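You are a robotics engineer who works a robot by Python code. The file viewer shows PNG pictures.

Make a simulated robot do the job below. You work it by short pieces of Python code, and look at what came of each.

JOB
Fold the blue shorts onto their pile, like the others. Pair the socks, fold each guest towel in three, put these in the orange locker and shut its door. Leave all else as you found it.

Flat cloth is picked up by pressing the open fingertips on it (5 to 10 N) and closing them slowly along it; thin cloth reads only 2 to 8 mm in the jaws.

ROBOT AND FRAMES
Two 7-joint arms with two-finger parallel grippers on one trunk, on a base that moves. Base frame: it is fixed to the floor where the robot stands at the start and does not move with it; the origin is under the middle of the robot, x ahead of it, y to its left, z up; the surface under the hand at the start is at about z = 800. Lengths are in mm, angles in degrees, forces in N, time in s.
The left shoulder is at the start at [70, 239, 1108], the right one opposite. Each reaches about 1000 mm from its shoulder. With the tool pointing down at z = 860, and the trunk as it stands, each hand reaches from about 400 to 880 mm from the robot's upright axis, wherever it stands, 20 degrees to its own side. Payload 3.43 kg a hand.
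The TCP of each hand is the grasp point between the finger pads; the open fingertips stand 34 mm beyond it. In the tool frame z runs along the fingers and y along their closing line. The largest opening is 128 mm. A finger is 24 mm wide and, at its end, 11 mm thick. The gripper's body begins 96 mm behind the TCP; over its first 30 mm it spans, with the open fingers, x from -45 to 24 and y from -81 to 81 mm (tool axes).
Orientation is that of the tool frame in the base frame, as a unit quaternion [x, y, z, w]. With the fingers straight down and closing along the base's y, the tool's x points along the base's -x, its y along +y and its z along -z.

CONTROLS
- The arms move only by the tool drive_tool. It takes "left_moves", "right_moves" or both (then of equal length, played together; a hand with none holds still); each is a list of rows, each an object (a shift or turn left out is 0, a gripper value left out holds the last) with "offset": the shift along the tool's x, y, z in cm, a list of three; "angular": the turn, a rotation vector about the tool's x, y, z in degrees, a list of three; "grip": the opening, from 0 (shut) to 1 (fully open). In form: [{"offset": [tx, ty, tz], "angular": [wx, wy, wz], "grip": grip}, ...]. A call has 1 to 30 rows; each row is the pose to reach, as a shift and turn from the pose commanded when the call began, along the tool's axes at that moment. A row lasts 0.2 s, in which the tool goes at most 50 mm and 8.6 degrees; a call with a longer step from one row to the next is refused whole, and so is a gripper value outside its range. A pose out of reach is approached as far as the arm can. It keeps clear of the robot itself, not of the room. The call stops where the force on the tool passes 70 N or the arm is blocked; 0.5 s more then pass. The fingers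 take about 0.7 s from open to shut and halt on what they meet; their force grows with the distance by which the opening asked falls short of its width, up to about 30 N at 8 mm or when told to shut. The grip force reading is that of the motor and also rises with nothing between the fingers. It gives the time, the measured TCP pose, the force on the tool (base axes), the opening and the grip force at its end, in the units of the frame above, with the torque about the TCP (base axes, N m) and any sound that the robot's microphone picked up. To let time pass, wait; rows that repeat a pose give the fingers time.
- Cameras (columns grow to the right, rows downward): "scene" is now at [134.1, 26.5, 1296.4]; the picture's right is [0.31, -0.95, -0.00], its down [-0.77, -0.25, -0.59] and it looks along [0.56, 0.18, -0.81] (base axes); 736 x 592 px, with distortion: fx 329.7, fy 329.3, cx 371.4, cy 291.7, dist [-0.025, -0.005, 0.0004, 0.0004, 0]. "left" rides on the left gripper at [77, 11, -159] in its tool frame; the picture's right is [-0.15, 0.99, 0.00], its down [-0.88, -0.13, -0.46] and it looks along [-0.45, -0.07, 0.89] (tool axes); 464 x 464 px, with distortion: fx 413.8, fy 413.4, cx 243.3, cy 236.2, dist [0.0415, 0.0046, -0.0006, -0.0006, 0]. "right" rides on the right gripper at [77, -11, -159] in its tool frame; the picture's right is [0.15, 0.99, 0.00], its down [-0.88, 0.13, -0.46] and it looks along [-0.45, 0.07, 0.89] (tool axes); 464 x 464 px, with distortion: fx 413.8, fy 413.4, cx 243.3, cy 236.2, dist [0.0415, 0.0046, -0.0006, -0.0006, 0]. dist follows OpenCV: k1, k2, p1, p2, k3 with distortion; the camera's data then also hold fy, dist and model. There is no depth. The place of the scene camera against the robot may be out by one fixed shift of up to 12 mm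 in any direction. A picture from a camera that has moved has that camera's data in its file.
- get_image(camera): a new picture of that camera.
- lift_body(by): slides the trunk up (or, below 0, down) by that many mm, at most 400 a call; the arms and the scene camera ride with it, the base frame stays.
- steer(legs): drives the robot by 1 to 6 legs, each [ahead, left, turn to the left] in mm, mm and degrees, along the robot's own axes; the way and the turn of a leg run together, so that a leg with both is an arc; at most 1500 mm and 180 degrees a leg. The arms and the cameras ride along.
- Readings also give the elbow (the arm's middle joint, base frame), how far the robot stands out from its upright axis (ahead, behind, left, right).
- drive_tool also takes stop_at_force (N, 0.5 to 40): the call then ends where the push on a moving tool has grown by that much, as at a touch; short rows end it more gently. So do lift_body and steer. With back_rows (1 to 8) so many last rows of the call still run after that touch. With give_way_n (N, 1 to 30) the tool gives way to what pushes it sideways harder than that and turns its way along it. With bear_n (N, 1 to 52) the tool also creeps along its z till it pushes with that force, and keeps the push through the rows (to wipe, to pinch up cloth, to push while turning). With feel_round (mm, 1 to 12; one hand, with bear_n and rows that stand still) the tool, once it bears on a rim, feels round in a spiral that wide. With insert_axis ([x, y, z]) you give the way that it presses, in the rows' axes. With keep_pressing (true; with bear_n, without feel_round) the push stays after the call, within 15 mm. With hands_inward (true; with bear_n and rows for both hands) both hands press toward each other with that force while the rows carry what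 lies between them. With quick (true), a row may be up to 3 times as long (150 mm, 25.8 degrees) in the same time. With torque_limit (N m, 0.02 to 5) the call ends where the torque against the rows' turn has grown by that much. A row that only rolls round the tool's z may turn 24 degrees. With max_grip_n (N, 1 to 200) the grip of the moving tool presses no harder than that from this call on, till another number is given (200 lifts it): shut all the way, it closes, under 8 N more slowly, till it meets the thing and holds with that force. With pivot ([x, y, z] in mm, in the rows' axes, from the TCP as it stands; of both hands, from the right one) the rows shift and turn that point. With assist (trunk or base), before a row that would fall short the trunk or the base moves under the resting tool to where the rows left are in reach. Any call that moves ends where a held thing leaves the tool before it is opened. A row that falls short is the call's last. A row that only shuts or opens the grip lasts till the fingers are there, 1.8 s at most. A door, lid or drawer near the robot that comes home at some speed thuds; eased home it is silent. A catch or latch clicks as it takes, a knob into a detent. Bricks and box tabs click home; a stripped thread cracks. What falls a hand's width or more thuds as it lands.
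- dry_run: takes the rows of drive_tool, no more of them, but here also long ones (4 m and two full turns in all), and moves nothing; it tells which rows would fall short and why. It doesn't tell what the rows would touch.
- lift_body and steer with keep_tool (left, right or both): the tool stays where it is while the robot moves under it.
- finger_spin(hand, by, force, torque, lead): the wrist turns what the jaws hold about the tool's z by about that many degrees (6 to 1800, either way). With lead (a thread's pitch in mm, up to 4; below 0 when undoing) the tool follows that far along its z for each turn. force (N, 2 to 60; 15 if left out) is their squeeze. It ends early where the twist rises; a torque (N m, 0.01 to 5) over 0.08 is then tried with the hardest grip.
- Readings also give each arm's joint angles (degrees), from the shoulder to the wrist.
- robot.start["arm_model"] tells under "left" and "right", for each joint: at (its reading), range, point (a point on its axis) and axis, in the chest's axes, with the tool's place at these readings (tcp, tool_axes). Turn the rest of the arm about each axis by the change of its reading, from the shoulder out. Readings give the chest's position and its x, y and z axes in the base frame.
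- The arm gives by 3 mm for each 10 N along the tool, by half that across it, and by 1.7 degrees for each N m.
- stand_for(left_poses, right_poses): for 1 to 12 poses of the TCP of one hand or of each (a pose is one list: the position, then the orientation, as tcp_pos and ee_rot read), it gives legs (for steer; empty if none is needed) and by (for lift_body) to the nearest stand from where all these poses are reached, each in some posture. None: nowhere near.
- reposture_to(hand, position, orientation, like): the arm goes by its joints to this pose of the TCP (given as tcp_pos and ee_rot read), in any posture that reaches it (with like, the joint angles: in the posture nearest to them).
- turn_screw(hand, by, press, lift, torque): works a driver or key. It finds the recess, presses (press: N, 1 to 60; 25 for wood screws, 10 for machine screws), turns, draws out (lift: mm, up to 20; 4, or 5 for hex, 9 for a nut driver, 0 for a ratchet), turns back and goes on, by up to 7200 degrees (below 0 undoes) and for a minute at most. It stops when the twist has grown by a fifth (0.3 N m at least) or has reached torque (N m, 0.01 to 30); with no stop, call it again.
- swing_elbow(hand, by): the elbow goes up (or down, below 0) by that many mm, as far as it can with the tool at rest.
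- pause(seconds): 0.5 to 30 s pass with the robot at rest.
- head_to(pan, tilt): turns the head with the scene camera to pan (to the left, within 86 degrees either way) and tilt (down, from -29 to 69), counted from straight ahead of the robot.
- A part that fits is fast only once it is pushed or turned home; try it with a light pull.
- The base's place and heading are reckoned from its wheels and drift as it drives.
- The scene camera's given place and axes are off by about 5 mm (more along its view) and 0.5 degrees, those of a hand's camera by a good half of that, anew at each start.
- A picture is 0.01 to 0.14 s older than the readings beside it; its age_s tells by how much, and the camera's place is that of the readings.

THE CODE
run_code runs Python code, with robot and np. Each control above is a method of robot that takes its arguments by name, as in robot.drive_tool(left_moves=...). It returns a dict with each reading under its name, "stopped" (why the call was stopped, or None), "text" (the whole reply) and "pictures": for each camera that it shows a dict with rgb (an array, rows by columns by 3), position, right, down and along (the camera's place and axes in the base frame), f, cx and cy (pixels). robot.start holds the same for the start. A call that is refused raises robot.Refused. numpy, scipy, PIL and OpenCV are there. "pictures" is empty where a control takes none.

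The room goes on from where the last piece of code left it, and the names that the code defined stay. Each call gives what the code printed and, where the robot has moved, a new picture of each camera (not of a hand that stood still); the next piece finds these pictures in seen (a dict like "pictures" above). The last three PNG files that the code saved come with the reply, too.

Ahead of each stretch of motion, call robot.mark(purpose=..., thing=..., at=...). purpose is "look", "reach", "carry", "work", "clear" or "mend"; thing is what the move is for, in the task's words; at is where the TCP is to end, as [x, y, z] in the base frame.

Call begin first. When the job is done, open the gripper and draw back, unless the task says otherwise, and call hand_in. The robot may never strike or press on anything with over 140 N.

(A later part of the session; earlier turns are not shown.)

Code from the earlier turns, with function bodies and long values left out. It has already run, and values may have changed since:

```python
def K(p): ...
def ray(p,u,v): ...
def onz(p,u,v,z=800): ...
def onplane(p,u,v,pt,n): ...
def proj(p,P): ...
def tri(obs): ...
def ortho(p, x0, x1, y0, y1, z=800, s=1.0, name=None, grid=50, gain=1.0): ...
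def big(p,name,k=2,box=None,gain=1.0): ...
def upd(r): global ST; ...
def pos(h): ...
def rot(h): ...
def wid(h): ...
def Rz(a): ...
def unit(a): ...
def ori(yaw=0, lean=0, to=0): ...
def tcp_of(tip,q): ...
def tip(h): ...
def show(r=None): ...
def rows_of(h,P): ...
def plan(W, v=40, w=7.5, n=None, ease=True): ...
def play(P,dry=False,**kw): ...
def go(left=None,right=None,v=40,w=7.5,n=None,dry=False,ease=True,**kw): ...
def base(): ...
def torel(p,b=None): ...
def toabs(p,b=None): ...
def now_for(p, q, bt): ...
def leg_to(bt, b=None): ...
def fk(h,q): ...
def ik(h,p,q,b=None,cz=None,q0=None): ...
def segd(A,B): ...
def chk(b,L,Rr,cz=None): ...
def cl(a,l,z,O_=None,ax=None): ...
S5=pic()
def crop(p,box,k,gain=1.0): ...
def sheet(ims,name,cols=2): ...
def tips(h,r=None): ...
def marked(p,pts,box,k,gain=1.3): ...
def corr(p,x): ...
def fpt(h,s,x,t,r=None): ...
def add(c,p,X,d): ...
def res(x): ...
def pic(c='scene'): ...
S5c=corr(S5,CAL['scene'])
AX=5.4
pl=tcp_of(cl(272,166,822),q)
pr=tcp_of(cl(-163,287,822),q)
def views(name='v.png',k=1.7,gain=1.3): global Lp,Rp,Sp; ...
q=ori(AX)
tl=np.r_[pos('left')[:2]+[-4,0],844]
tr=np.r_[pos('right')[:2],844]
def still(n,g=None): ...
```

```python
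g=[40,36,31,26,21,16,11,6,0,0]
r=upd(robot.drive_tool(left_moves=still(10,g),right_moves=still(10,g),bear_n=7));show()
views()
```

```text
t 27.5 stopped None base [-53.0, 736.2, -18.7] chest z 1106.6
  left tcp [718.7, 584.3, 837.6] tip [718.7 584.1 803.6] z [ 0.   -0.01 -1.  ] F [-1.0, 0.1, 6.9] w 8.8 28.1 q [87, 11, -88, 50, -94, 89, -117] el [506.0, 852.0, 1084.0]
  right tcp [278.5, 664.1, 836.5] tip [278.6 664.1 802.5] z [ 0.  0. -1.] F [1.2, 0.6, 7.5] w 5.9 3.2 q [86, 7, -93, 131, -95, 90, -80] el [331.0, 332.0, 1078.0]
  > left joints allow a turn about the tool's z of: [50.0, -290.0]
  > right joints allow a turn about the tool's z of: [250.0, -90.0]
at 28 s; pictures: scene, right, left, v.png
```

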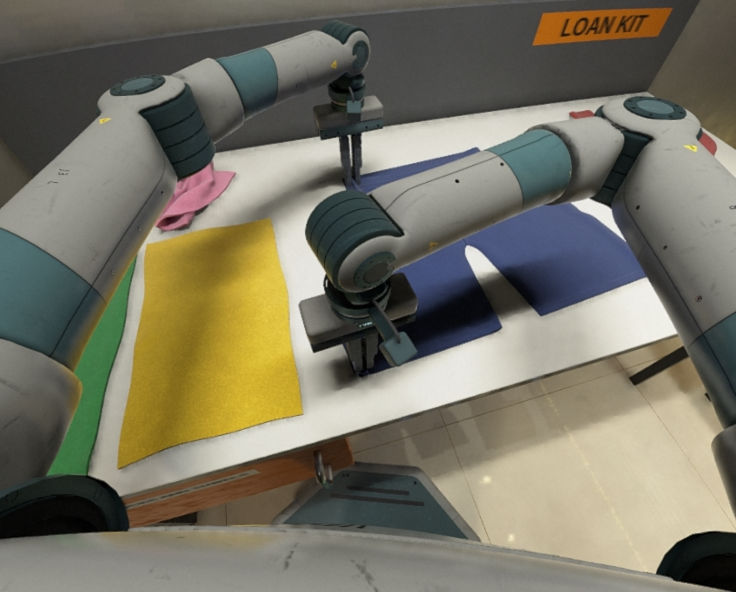

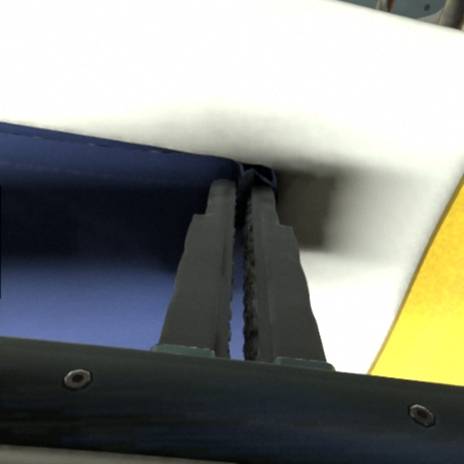

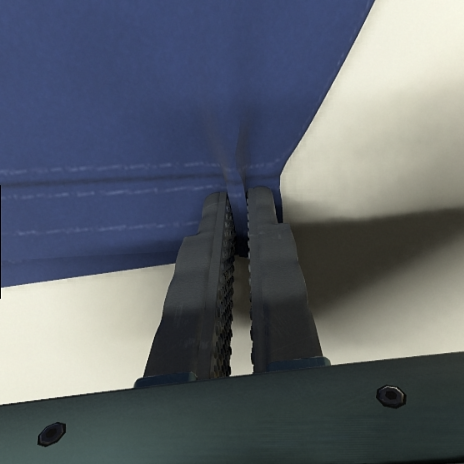

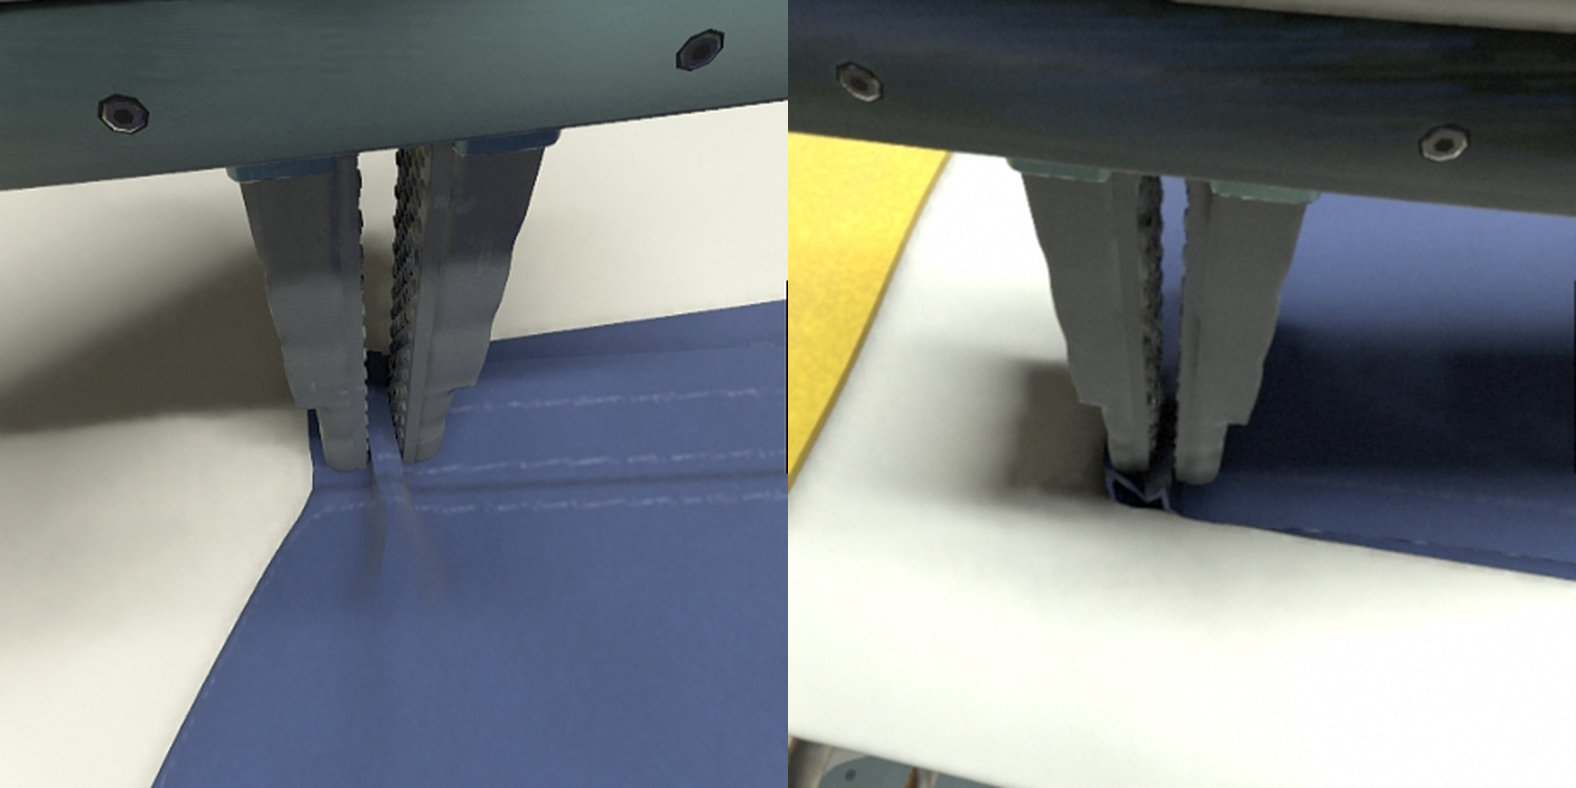

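```python
print([onz(Sp,u,v,805).round() for u,v in[(467,244),(540,315.5),(500,328.5)]],[onz(S5c,u,v,805).round() for u,v in[(472,244),(543,315.5),(508,327.5)]])
O=np.array([468,401,0.])
for b in [(-10,500,-25),(-20,480,-19),(-20,420,-19),(-30,350,-15),(-40,250,-10)]:
  for ln in (20,30):
    q=ori(AX,ln,AX+90)
    print(b,ln);chk(np.array(b,float),(tcp_of(cl(268,-150,815),q),q),(tcp_of(cl(-163,-270,815),q),q))
```

```text
[array([468., 405., 805.]), array([284., 351., 805.]), array([278., 429., 805.])] [array([466., 394., 805.]), array([284., 345., 805.]), array([277., 414., 805.])]
(-10, 500, -25) 20
   left err 10.7 [87, -10, -95, 10, -98, 101, -130] rel tcp [780. 111. 847.] el [ 489.  129. 1088.] wr [ 816.   42. 1070.]
   right err 0.0 [78, 55, -82, 120, -80, 81, -147] rel tcp [ 477. -213.  847.] el [ 343. -572. 1059.] wr [ 518. -283. 1069.]
   arms apart 381
(-10, 500, -25) 30
   left err 36.4 [86, -13, -102, 10, -99, 105, -129] rel tcp [763. 112. 846.] el [ 484.  113. 1080.] wr [ 807.   14. 1056.]
   right err 0.0 [72, 57, -76, 114, -72, 80, -156] rel tcp [ 480. -218.  844.] el [ 326. -581. 1036.] wr [ 539. -319. 1049.]
   arms apart 378
(-20, 480, -19) 20
   left err 27.5 [87, -15, -97, 10, -97, 98, -132] rel tcp [777.  55. 848.] el [ 480.   97. 1089.] wr [ 798.  -15. 1073.]
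   right err 0.0 [79, 61, -83, 124, -80, 78, -143] rel tcp [ 455. -240.  847.] el [ 308. -599. 1068.] wr [ 488. -313. 1069.]
   arms apart 375
(-20, 480, -19) 30
   left err 52.6 [87, -17, -106, 10, -95, 102, -131] rel tcp [762.  58. 847.] el [ 473.   81. 1082.] wr [ 787.  -43. 1059.]
   right err 0.0 [73, 63, -79, 119, -72, 75, -153] rel tcp [ 457. -245.  844.] el [ 287. -609. 1052.] wr [ 506. -352. 1049.]
   arms apart 371
(-20, 420, -19) 20
   left err 0.1 [87, -9, -95, 15, -99, 101, -132] rel tcp [778. 104. 847.] el [ 492.  140. 1089.] wr [ 812.   31. 1069.]
   right err 0.0 [79, 55, -84, 129, -83, 77, -132] rel tcp [ 435. -183.  847.] el [ 345. -571. 1061.] wr [ 469. -256. 1069.]
   arms apart 373
(-20, 420, -19) 30
   left err 22.8 [86, -14, -101, 10, -101, 104, -134] rel tcp [764. 105. 846.] el [ 482.  105. 1079.] wr [ 802.   -0. 1053.]
   right err 0.0 [73, 58, -79, 125, -76, 73, -142] rel tcp [ 438. -188.  844.] el [ 318. -588. 1042.] wr [ 486. -295. 1049.]
   arms apart 358
(-30, 350, -15) 20
   left err 0.0 [88, -1, -96, 31, -98, 101, -128] rel tcp [775. 120. 847.] el [ 502.  195. 1093.] wr [ 803.   44. 1069.]
   right err 0.0 [79, 50, -85, 134, -88, 75, -118] rel tcp [ 413. -143.  847.] el [ 369. -549. 1058.] wr [ 441. -218. 1069.]
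   arms apart 389
(-30, 350, -15) 30
   left err 11.4 [86, -13, -101, 10, -103, 104, -139] rel tcp [769. 118. 845.] el [ 483.  110. 1077.] wr [ 805.    8. 1051.]
   right err 0.0 [74, 55, -81, 131, -82, 69, -129] rel tcp [ 415. -148.  844.] el [ 336. -574. 1039.] wr [ 456. -258. 1049.]
   arms apart 337
(-40, 250, -10) 20
   left err 0.0 [89, 5, -97, 40, -98, 100, -130] rel tcp [775. 152. 847.] el [ 504.  241. 1097.] wr [ 797.   74. 1069.]
   right err 0.0 [79, 40, -86, 137, -94, 74, -100] rel tcp [392. -78. 847.] el [ 416. -493. 1050.] wr [ 413. -156. 1069.]
   arms apart 383
(-40, 250, -10) 30
   left err 0.0 [87, -6, -101, 21, -103, 104, -139] rel tcp [777. 147. 844.] el [ 496.  158. 1082.] wr [ 808.   33. 1049.]
   right err 0.0 [74, 47, -83, 136, -91, 66, -109] rel tcp [393. -83. 844.] el [ 380. -532. 1030.] wr [ 424. -197. 1049.]
   arms apart 336
at 28 s; pictures: none, as the robot has not moved
```

```python
aF,aN=268,-164
print((tip('left')-O)@unit(AX),(tip('left')-O)@unit(AX+90),(tip('right')-O)@unit(AX),(tip('right')-O)@unit(AX+90))
def rigid(b,P0,P1):
    d0=P0[0]-P0[1];d1=P1[0]-P1[1];th=np.degrees(np.arctan2(d1[1],d1[0])-np.arctan2(d0[1],d0[0]))
    c0=(P0[0]+P0[1])/2;c1=(P1[0]+P1[1])/2
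    p=Rz(th).apply(np.array([b[0],b[1],0])-c0*[1,1,0])+c1*[1,1,0]
    return np.array([p[0],p[1],b[2]+th])
pre=[cl(aF,104,895),cl(aN,187,965)];post=[cl(aF,-104,895),cl(aN,-187,965)]
B2=rigid(base(),pre,post);print(B2,leg_to(B2))
q=ori(AX-6,8,AX+90)
chk(base(),(tcp_of(pre[0],q),q),(tcp_of(pre[1],q),q))
for ln in(25,35):
    q=ori(AX,ln,AX+90);chk(B2,(tcp_of(cl(268,-150,815),q),q),(tcp_of(cl(-163,-270,815),q),q))
```

```text
266.8273990696649 158.68980563352994 -163.83117815584058 279.76273577084294
[-54.53339391 226.10498086   3.05137667] [68.3, -508.6, 21.75]
   left err 7.4 [94, -12, -90, 10, -94, 99, -141] rel tcp [799.  51. 928.] el [ 486.  118. 1139.] wr [ 809.   22. 1162.]
   right err 0.0 [97, 26, -74, 133, -71, 92, -89] rel tcp [377. -51. 999.] el [ 468. -403. 1166.] wr [ 390.  -81. 1232.]
   arms apart 207
   left err 36.0 [86, -20, -91, 11, -112, 96, -147] rel tcp [780.   6. 848.] el [ 465.   61. 1085.] wr [ 768.  -87. 1064.]
   right err 11.7 [72, 55, -79, 141, -94, 71, -99] rel tcp [ 389. -144.  844.] el [ 333. -575. 1033.] wr [ 399. -244. 1058.]
   arms apart 291
   left err 54.1 [84, -20, -90, 17, -121, 101, -144] rel tcp [769.  11. 846.] el [ 464.   61. 1074.] wr [ 752. -114. 1046.]
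   right err 4.5 [72, 63, -84, 141, -92, 56, -108] rel tcp [ 384. -150.  842.] el [ 288. -607. 1043.] wr [ 391. -285. 1035.]
   arms apart 305
at 28 s; pictures: none, as the robot has not moved
```

```python
robot.mark(purpose='work',thing='blue shorts: fold left half onto right half',at=tcp_of(cl(267,-150,815),ori(AX,25,AX+90)).round().tolist())
aF,aN=267,-164
pre=[cl(aF,116,886),cl(aN,200,955)];post=[cl(aF,-116,886),cl(aN,-200,955)]
q=ori(AX-5);q1=ori(AX-1)
W=dict(left=[(tcp_of(cl(aF,148,838),q1),q1,0),(tcp_of(pre[0],q),q,0)],right=[(tcp_of(cl(aN,262,866),q1),q1,0),(tcp_of(pre[1],q),q,0)])
P=plan(W,v=25)
for h in P: P[h]=[(p,q_,0) for p,q_,g in P[h]]
r=play(P);show();views()
```

```text
t 30.8 stopped None base [-53.0, 736.2, -18.7] chest z 1107.1
  left tcp [723.4, 540.5, 915.6] tip [723.5 540.8 881.6] z [ 0.    0.01 -1.  ] F [-0.6, 0.5, -0.3] w 8.8 27.9 q [93, 2, -87, 36, -92, 94, -127] el [487.0, 786.0, 1131.0]
  right tcp [285.9, 584.4, 986.7] tip [285.8 584.5 952.7] z [-0.  0. -1.] F [1.0, 0.6, -0.7] w 2.4 30.1 q [100, 19, -78, 132, -73, 95, -85] el [283.0, 251.0, 1184.0]
  > left joints allow a turn about the tool's z of: [40.0, -300.0]
  > right joints allow a turn about the tool's z of: [330.0, -90.0]
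at 31 s; pictures: scene, right, left, v.png
```

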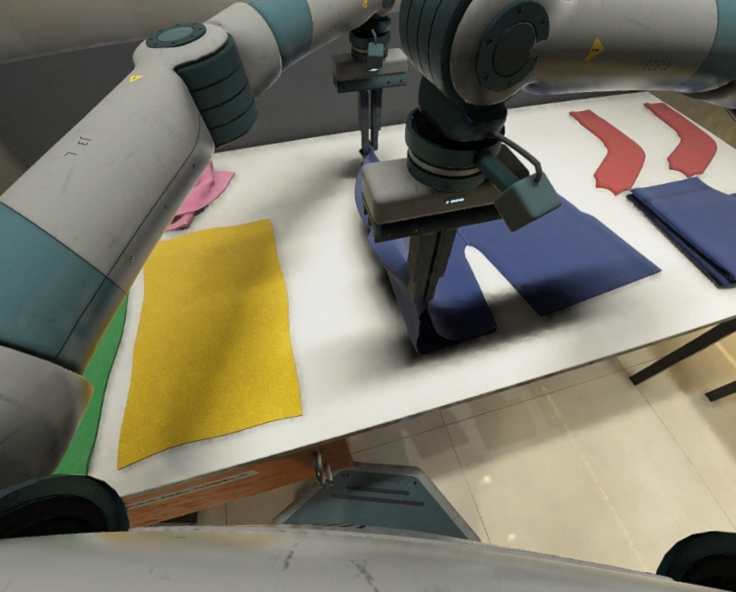

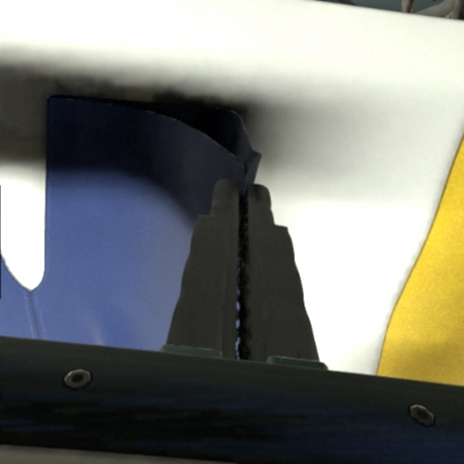

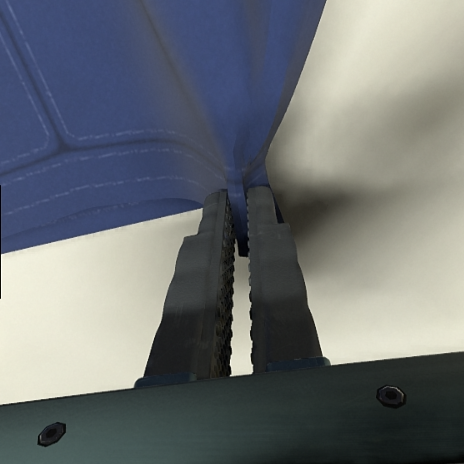

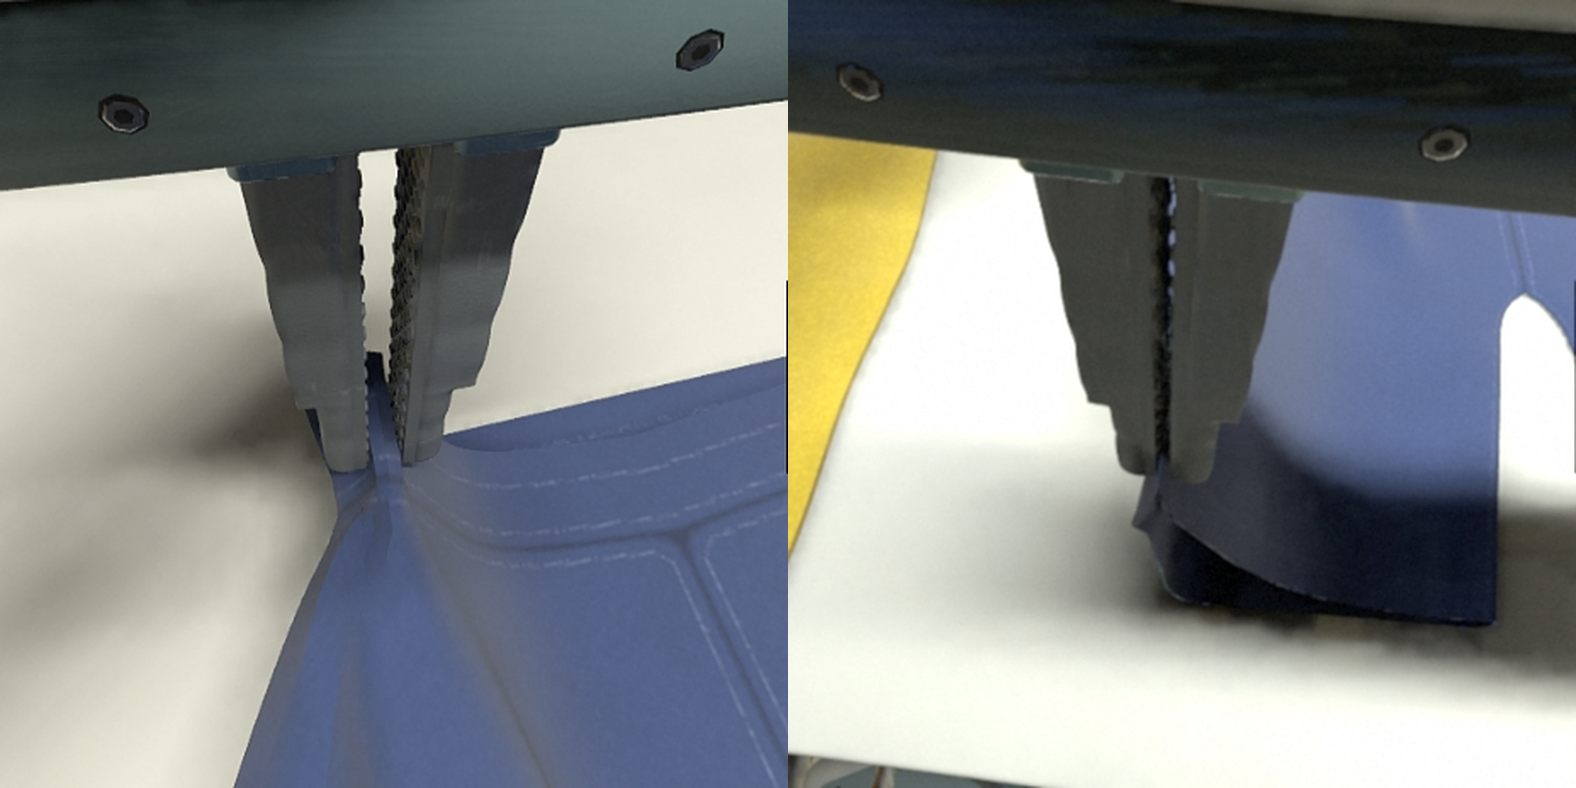

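```python
pre=[tip('left'),tip('right')];post=[cl(aF,-100,882),cl(aN,-185,953)]
B2=rigid(base(),pre,post);print(B2,leg_to(B2))
r=upd(robot.steer(legs=[leg_to(B2)]));show();views()
ortho(Sp,150,1000,-500,850,name='o.png',s=1.1,z=803,gain=1.15);
```

```text
[-49.13283668 213.41974422   3.55732692] [73.2, -521.0, 22.26]
t 34.3 stopped None base [-51.4, 211.8, 3.1] chest z 1107.1
  left tcp [746.2, 321.3, 916.2] tip [746.1 321.6 882.2] z [-0.    0.01 -1.  ] F [-0.3, 0.5, 0.0] w 8.8 27.4 q [93, 2, -87, 36, -92, 94, -127] el [435.0, 460.0, 1131.0]
  right tcp [324.0, 198.7, 986.9] tip [323.9 198.7 952.9] z [-0. -0. -1.] F [1.3, 0.3, -0.4] w 2.4 30.4 q [100, 19, -78, 132, -73, 95, -85] el [445.0, -113.0, 1184.0]
at 35 s; pictures: scene, right, left, v.png, o.png
```

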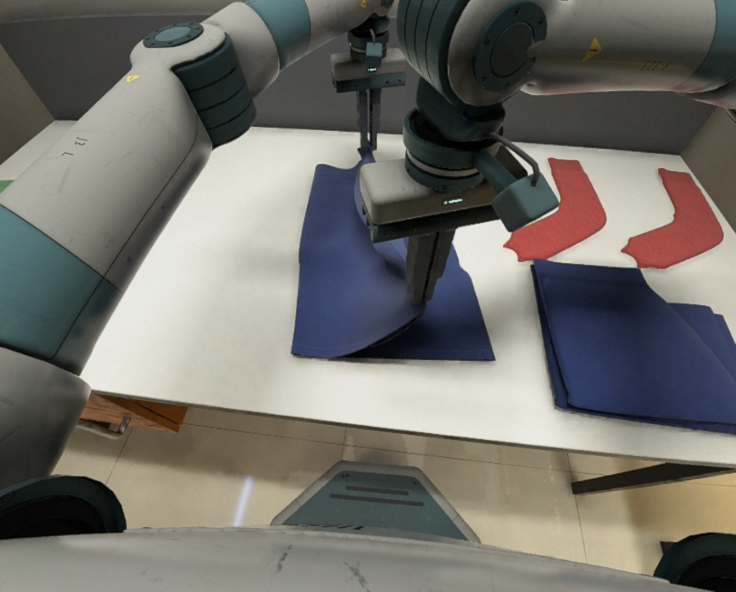

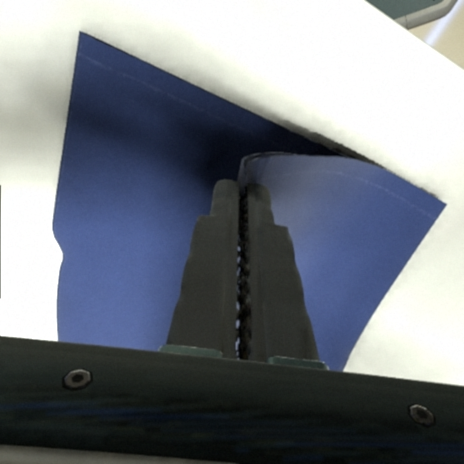

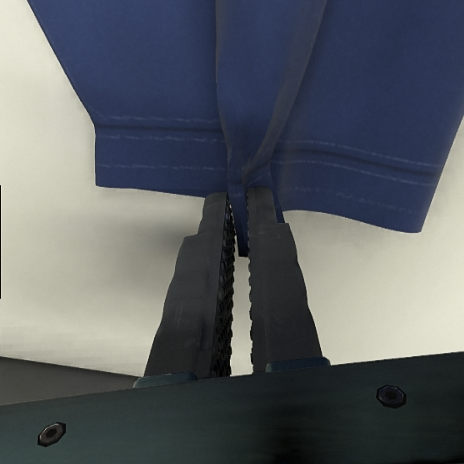

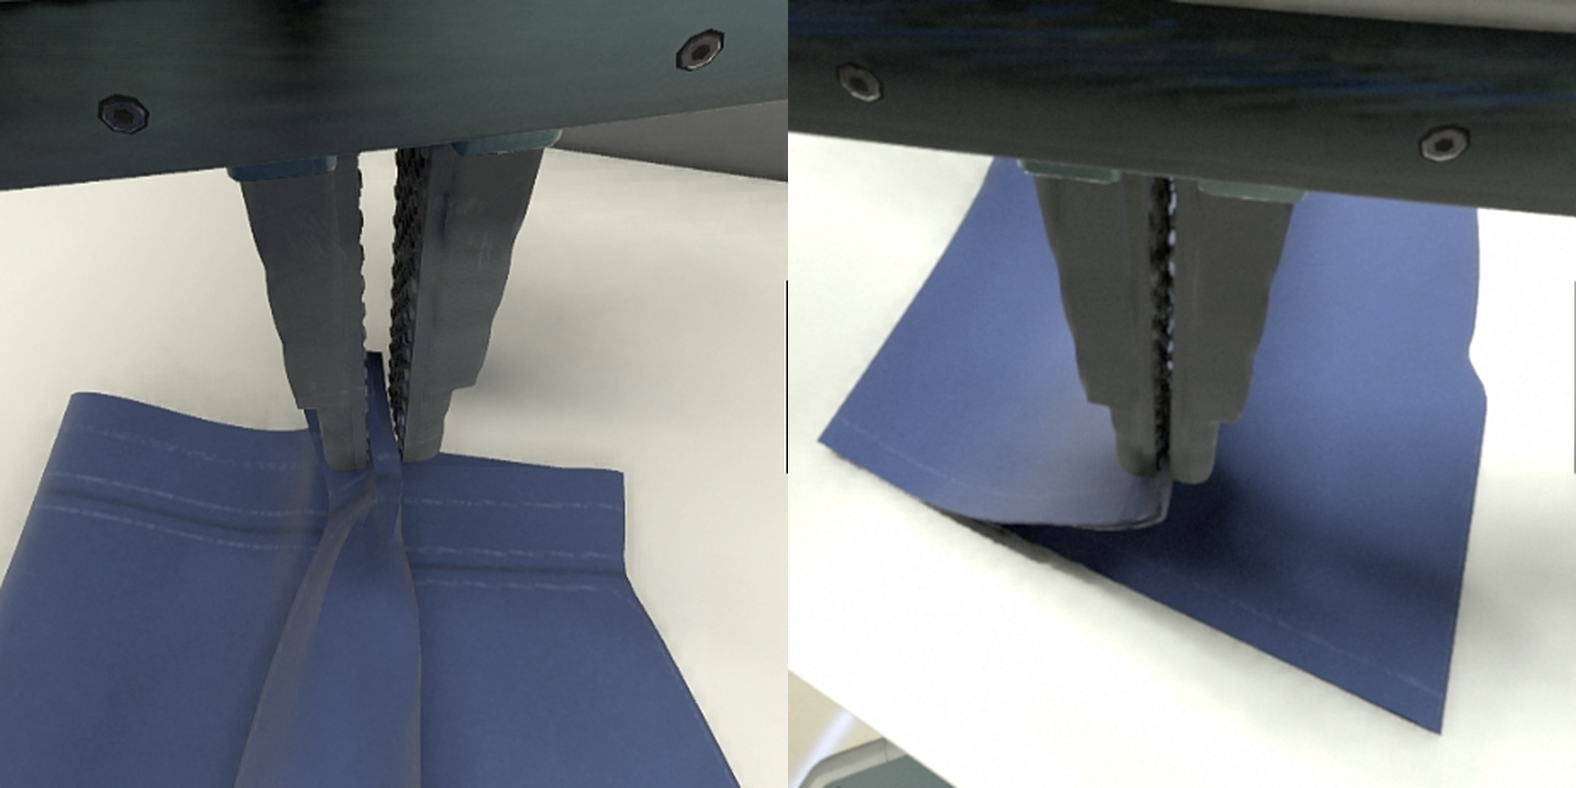

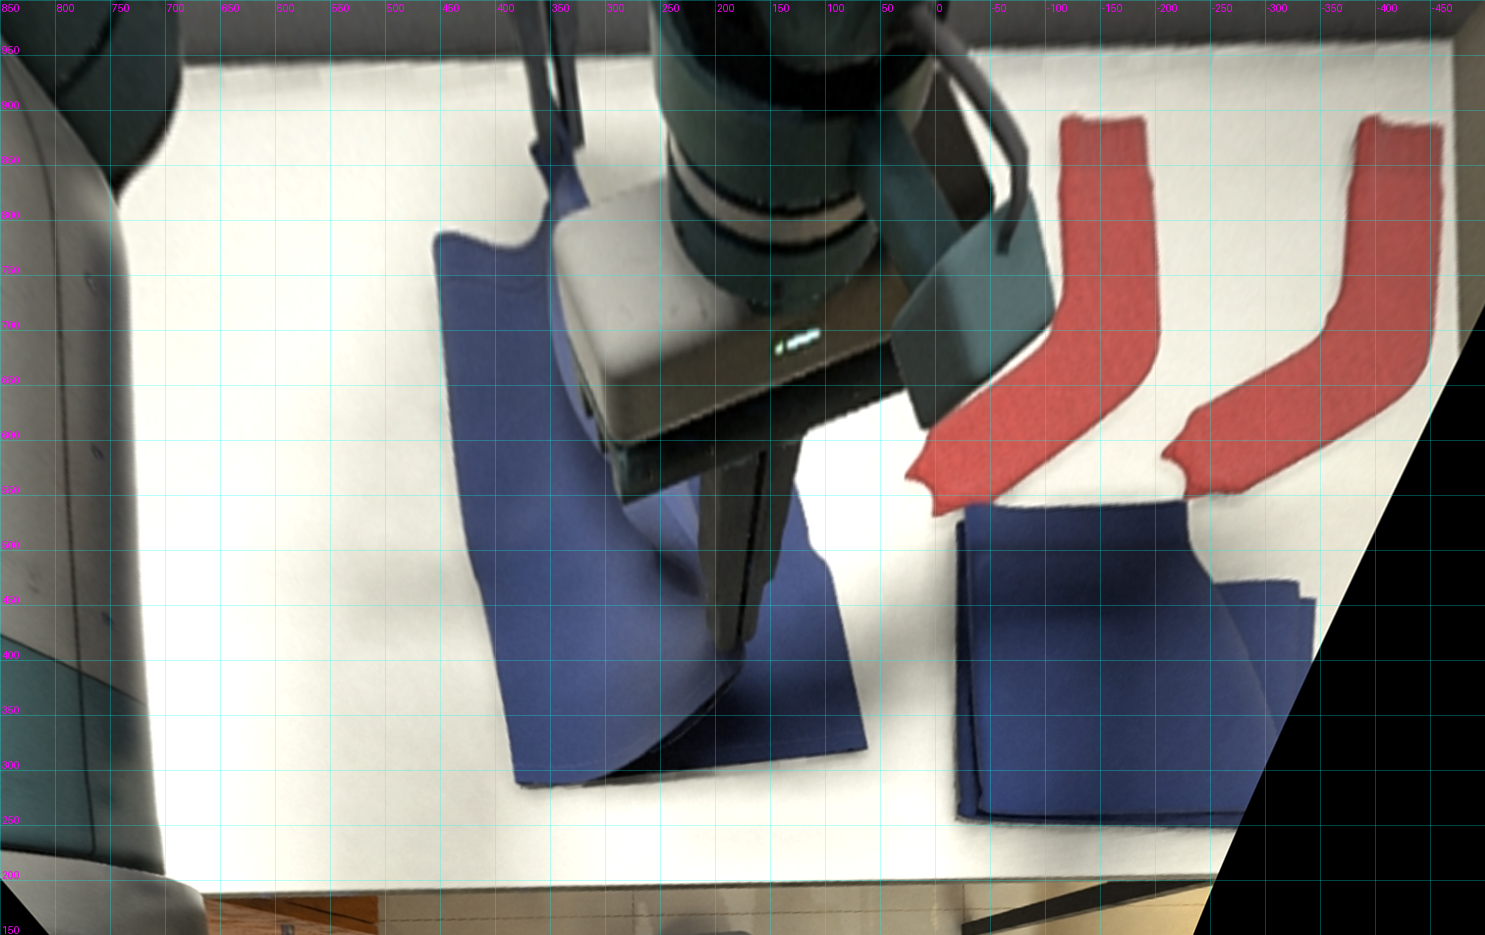

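```python
B3=np.array([-15,100,0.])
q=ori(AX,25,AX+90);chk(B3,(tcp_of(cl(268,-150,815),q),q),(tcp_of(cl(-163,-270,815),q),q))
r=upd(robot.steer(legs=[leg_to(B3)],keep_tool='both'));show();views()
print('hRo',onz(Rp,80,31,806),'hLi',onz(Rp,447,203,812),'waist R corner',onz(Lp,97,186,815),onz(Lp,95,124,810),'fold',onz(Lp,420,232,820))
```

```text
left err 0.0 [89, 7, -100, 49, -101, 100, -133] rel tcp [765. 163. 846.] el [ 503.  261. 1103.] wr [ 775.   63. 1060.]
   right err 6.0 [70, 28, -79, 141, -106, 80, -76] rel tcp [352.   5. 845.] el [ 447. -412.  983.] wr [ 364.  -94. 1059.]
   arms apart 334
t 38.1 stopped None base [-14.9, 95.2, -0.5] chest z 1107.4
  left tcp [746.5, 319.3, 915.7] tip [746.4 319.5 881.7] z [-0.    0.01 -1.  ] F [0.1, 0.3, 0.1] w 8.8 27.2 q [92, 26, -86, 63, -91, 95, -120] el [456.0, 494.0, 1126.0]
  right tcp [324.8, 197.4, 986.8] tip [324.6 197.3 952.8] z [-0.01 -0.   -1.  ] F [0.8, -0.7, -0.5] w 2.4 29.8 q [101, -1, -79, 120, -75, 93, -80] el [473.0, -104.0, 1197.0]
hRo [320.1115922   60.62233983 806.        ] hLi [285.82269025 375.73304779 812.        ] waist R corner [779.52924263 232.44393047 815.        ] [741.7076322  226.58589581 810.        ] fold [758.39646097 446.16477385 820.        ]
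at 38 s; pictures: scene, v.png
```

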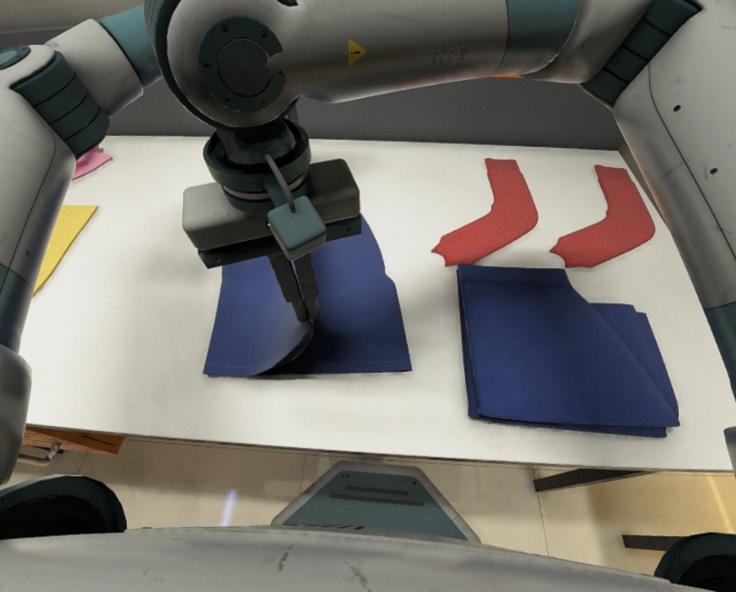

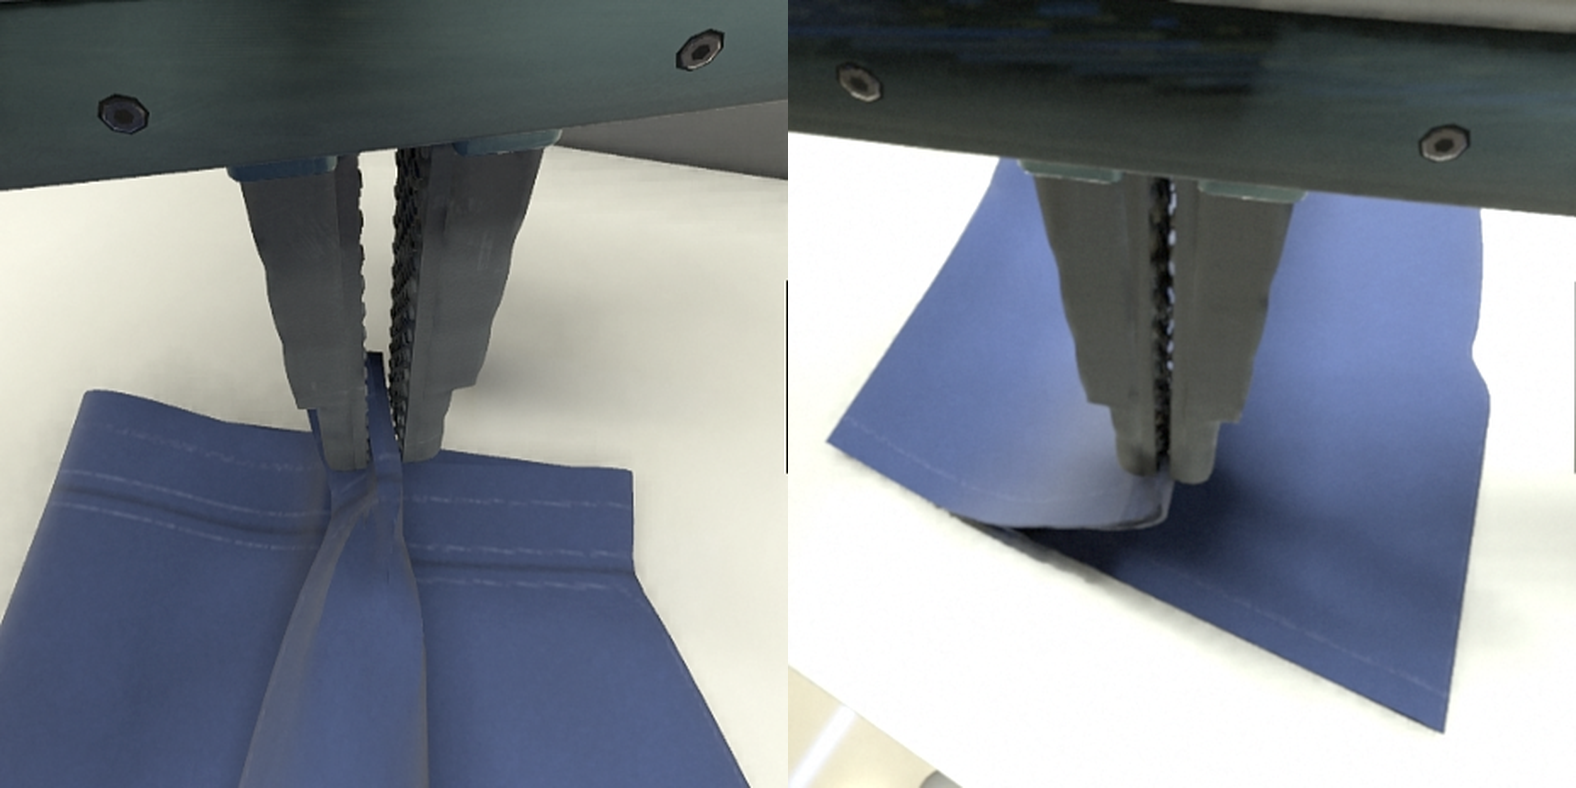

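```python
print(onz(Rp,77,33,806),onz(Lp,90.5,127,810),onz(Sp,411.5,371,804))
qL=ori(AX,27,AX+90);qR=ori(AX,22,AX+110)
qL1=ori(AX+6,17,AX+90);qR1=ori(AX+6,13,AX+110)
W=dict(left=[(tcp_of([751,293,853],qL1),qL1,None),(tcp_of([753,273,820],qL),qL,None)],right=[(tcp_of([334,138,886],qR1),qR1,None),(tcp_of([338,109,817],qR),qR,None)])
chk(base(),W['left'][-1],W['right'][-1])
P=plan(W,v=22);play(P,dry=True)
```

```text
[322.4303179   59.22875519 806.        ] [744.20966449 224.09535666 810.        ] [318.17703953  59.29992823 804.        ]
   left err 0.0 [89, 6, -100, 47, -102, 102, -134] rel tcp [768. 169. 850.] el [ 504.  255. 1103.] wr [ 779.   63. 1061.]
   right err 0.0 [77, 27, -85, 135, -95, 76, -79] rel tcp [358.   5. 849.] el [ 463. -403. 1026.] wr [ 397.  -74. 1067.]
   arms apart 318
every row is in reach
at 38 s; pictures: scene
```

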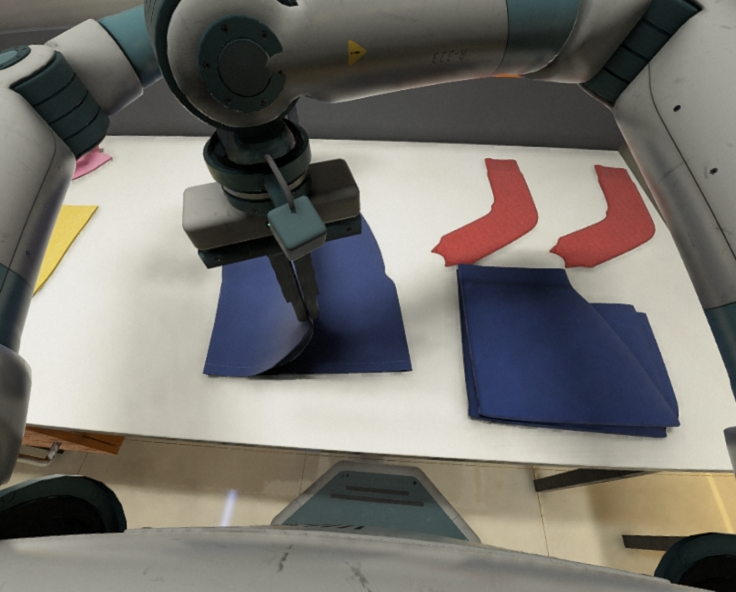

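```python
r=play(P);show();views()
ortho(Sp,200,900,-100,600,name='o.png',s=1.6,z=808,gain=1.3);
```

```text
t 40.8 stopped None base [-14.9, 95.2, -0.5] chest z 1105.2
  left tcp [754.4, 256.7, 850.6] tip [752.9 272.1 820.3] z [-0.04  0.45 -0.89] F [0.2, 0.2, 0.2] w 8.4 27.2 q [90, 6, -100, 47, -102, 102, -134] el [486.0, 345.0, 1102.0]
  right tcp [343.6, 96.7, 848.5] tip [338.1 108.1 816.9] z [-0.16  0.33 -0.93] F [1.4, 1.8, 0.8] w 2.4 29.7 q [78, 27, -84, 135, -94, 76, -79] el [442.0, -311.0, 1028.0]
  > left joints allow a turn about the tool's z of: [30.0, -310.0]
  > right joints allow a turn about the tool's z of: [250.0, -90.0]
at 41 s; pictures: scene, right, left, v.png, o.png
```

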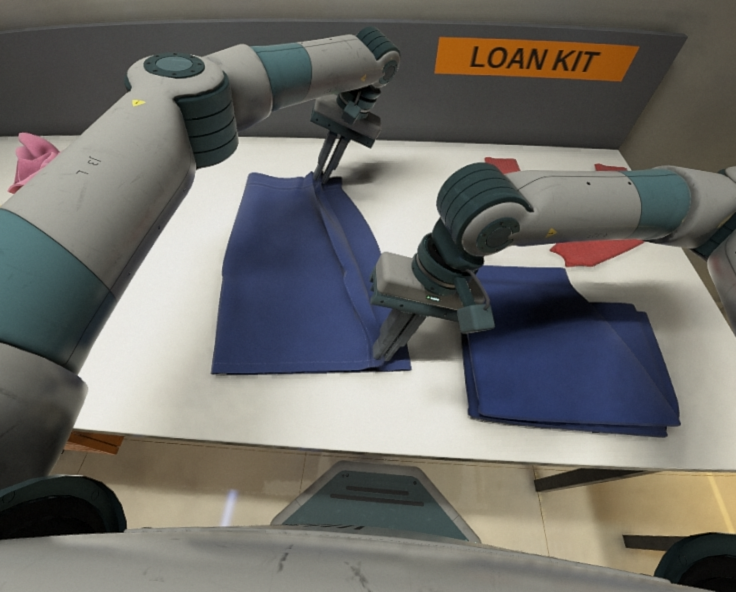

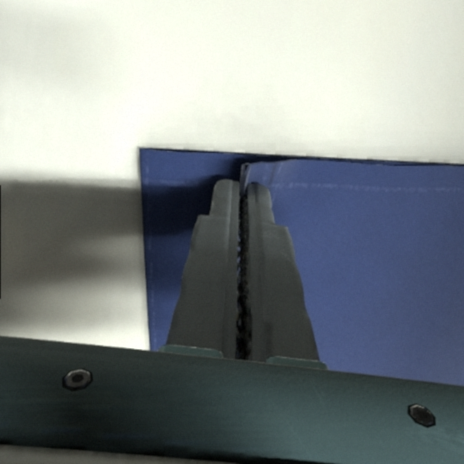

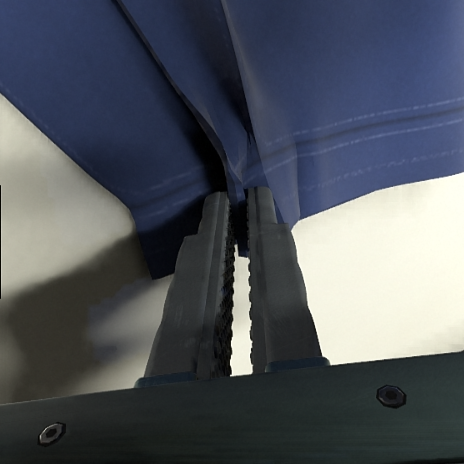

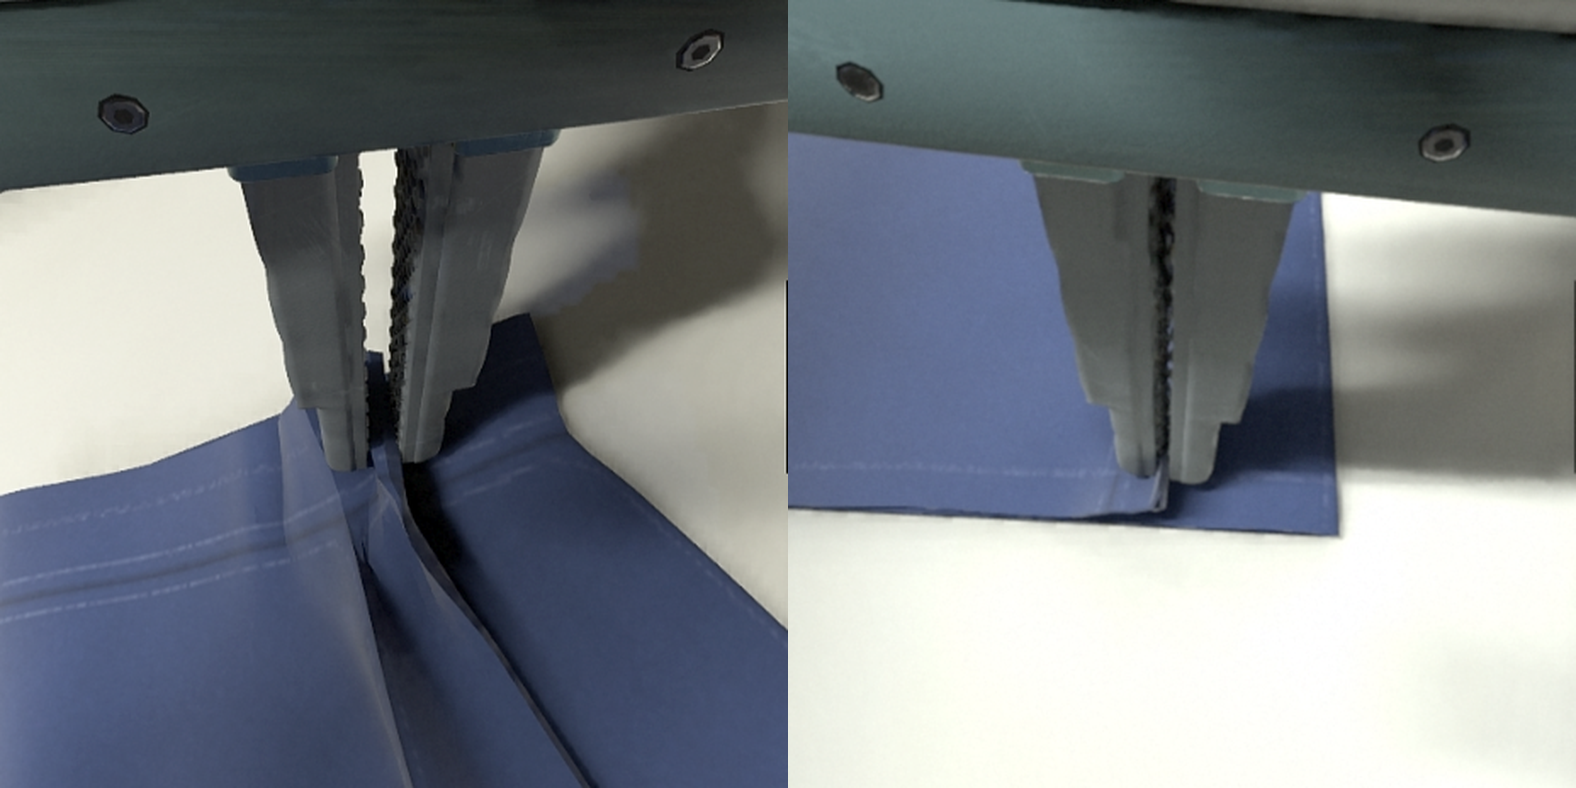

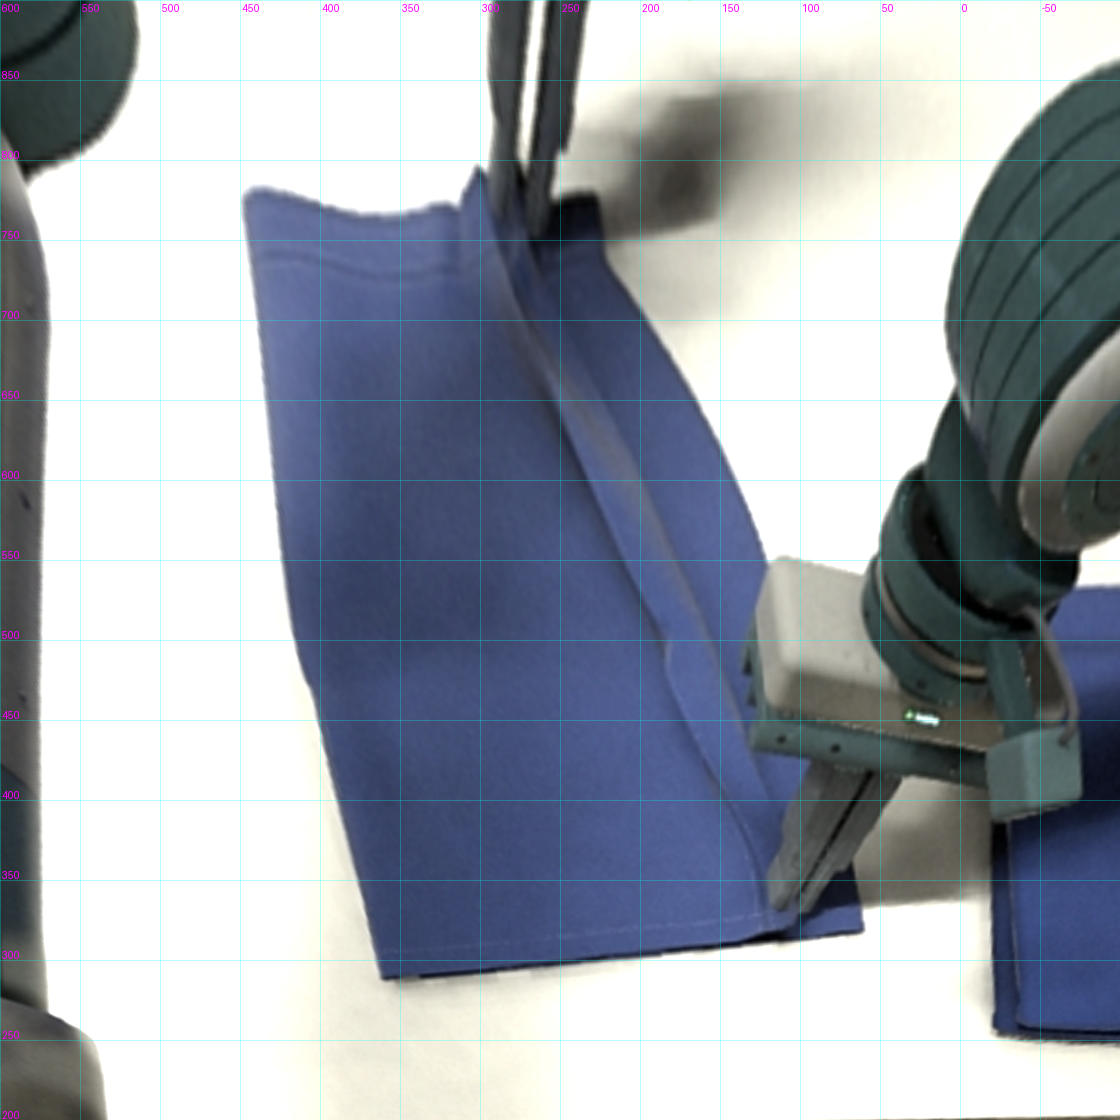

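```python
qL=ori(AX,37,AX+90);qR=ori(AX,36,AX+105)
W=dict(left=[(tcp_of([755,254,820],qL),qL,None)],right=[(tcp_of([339,94,817],qR),qR,None)])
chk(base(),W['left'][-1],W['right'][-1])
r=play(plan(W,v=10,w=5));show();views()
ortho(Sp,200,900,-100,600,name='o.png',s=1.6,z=808,gain=1.3);
```

```text
left err 0.0 [88, -4, -105, 33, -106, 105, -139] rel tcp [771. 145. 847.] el [ 499.  177. 1087.] wr [ 785.    4. 1036.]
   right err 0.0 [70, 38, -81, 136, -93, 64, -92] rel tcp [361. -17. 845.] el [ 410. -482.  991.] wr [ 410. -146. 1035.]
   arms apart 311
t 42.3 stopped None base [-14.9, 95.3, -0.5] chest z 1105.1
  left tcp [757.3, 232.8, 847.1] tip [755.5 253.3 820. ] z [-0.05  0.6  -0.8 ] F [-0.2, 0.5, 0.1] w 8.4 26.6 q [89, -5, -105, 32, -106, 106, -140] el [479.0, 265.0, 1086.0]
  right tcp [345.6, 74.8, 844.7] tip [338.7  93.7 817.3] z [-0.2   0.56 -0.81] F [1.2, 2.5, -0.3] w 2.4 30.3 q [70, 39, -80, 137, -93, 65, -92] el [385.0, -390.0, 989.0]
  > left joints allow a turn about the tool's z of: [30.0, -320.0]
  > right joints allow a turn about the tool's z of: [260.0, -80.0]
at 42 s; pictures: scene, right, left, v.png, o.png
```

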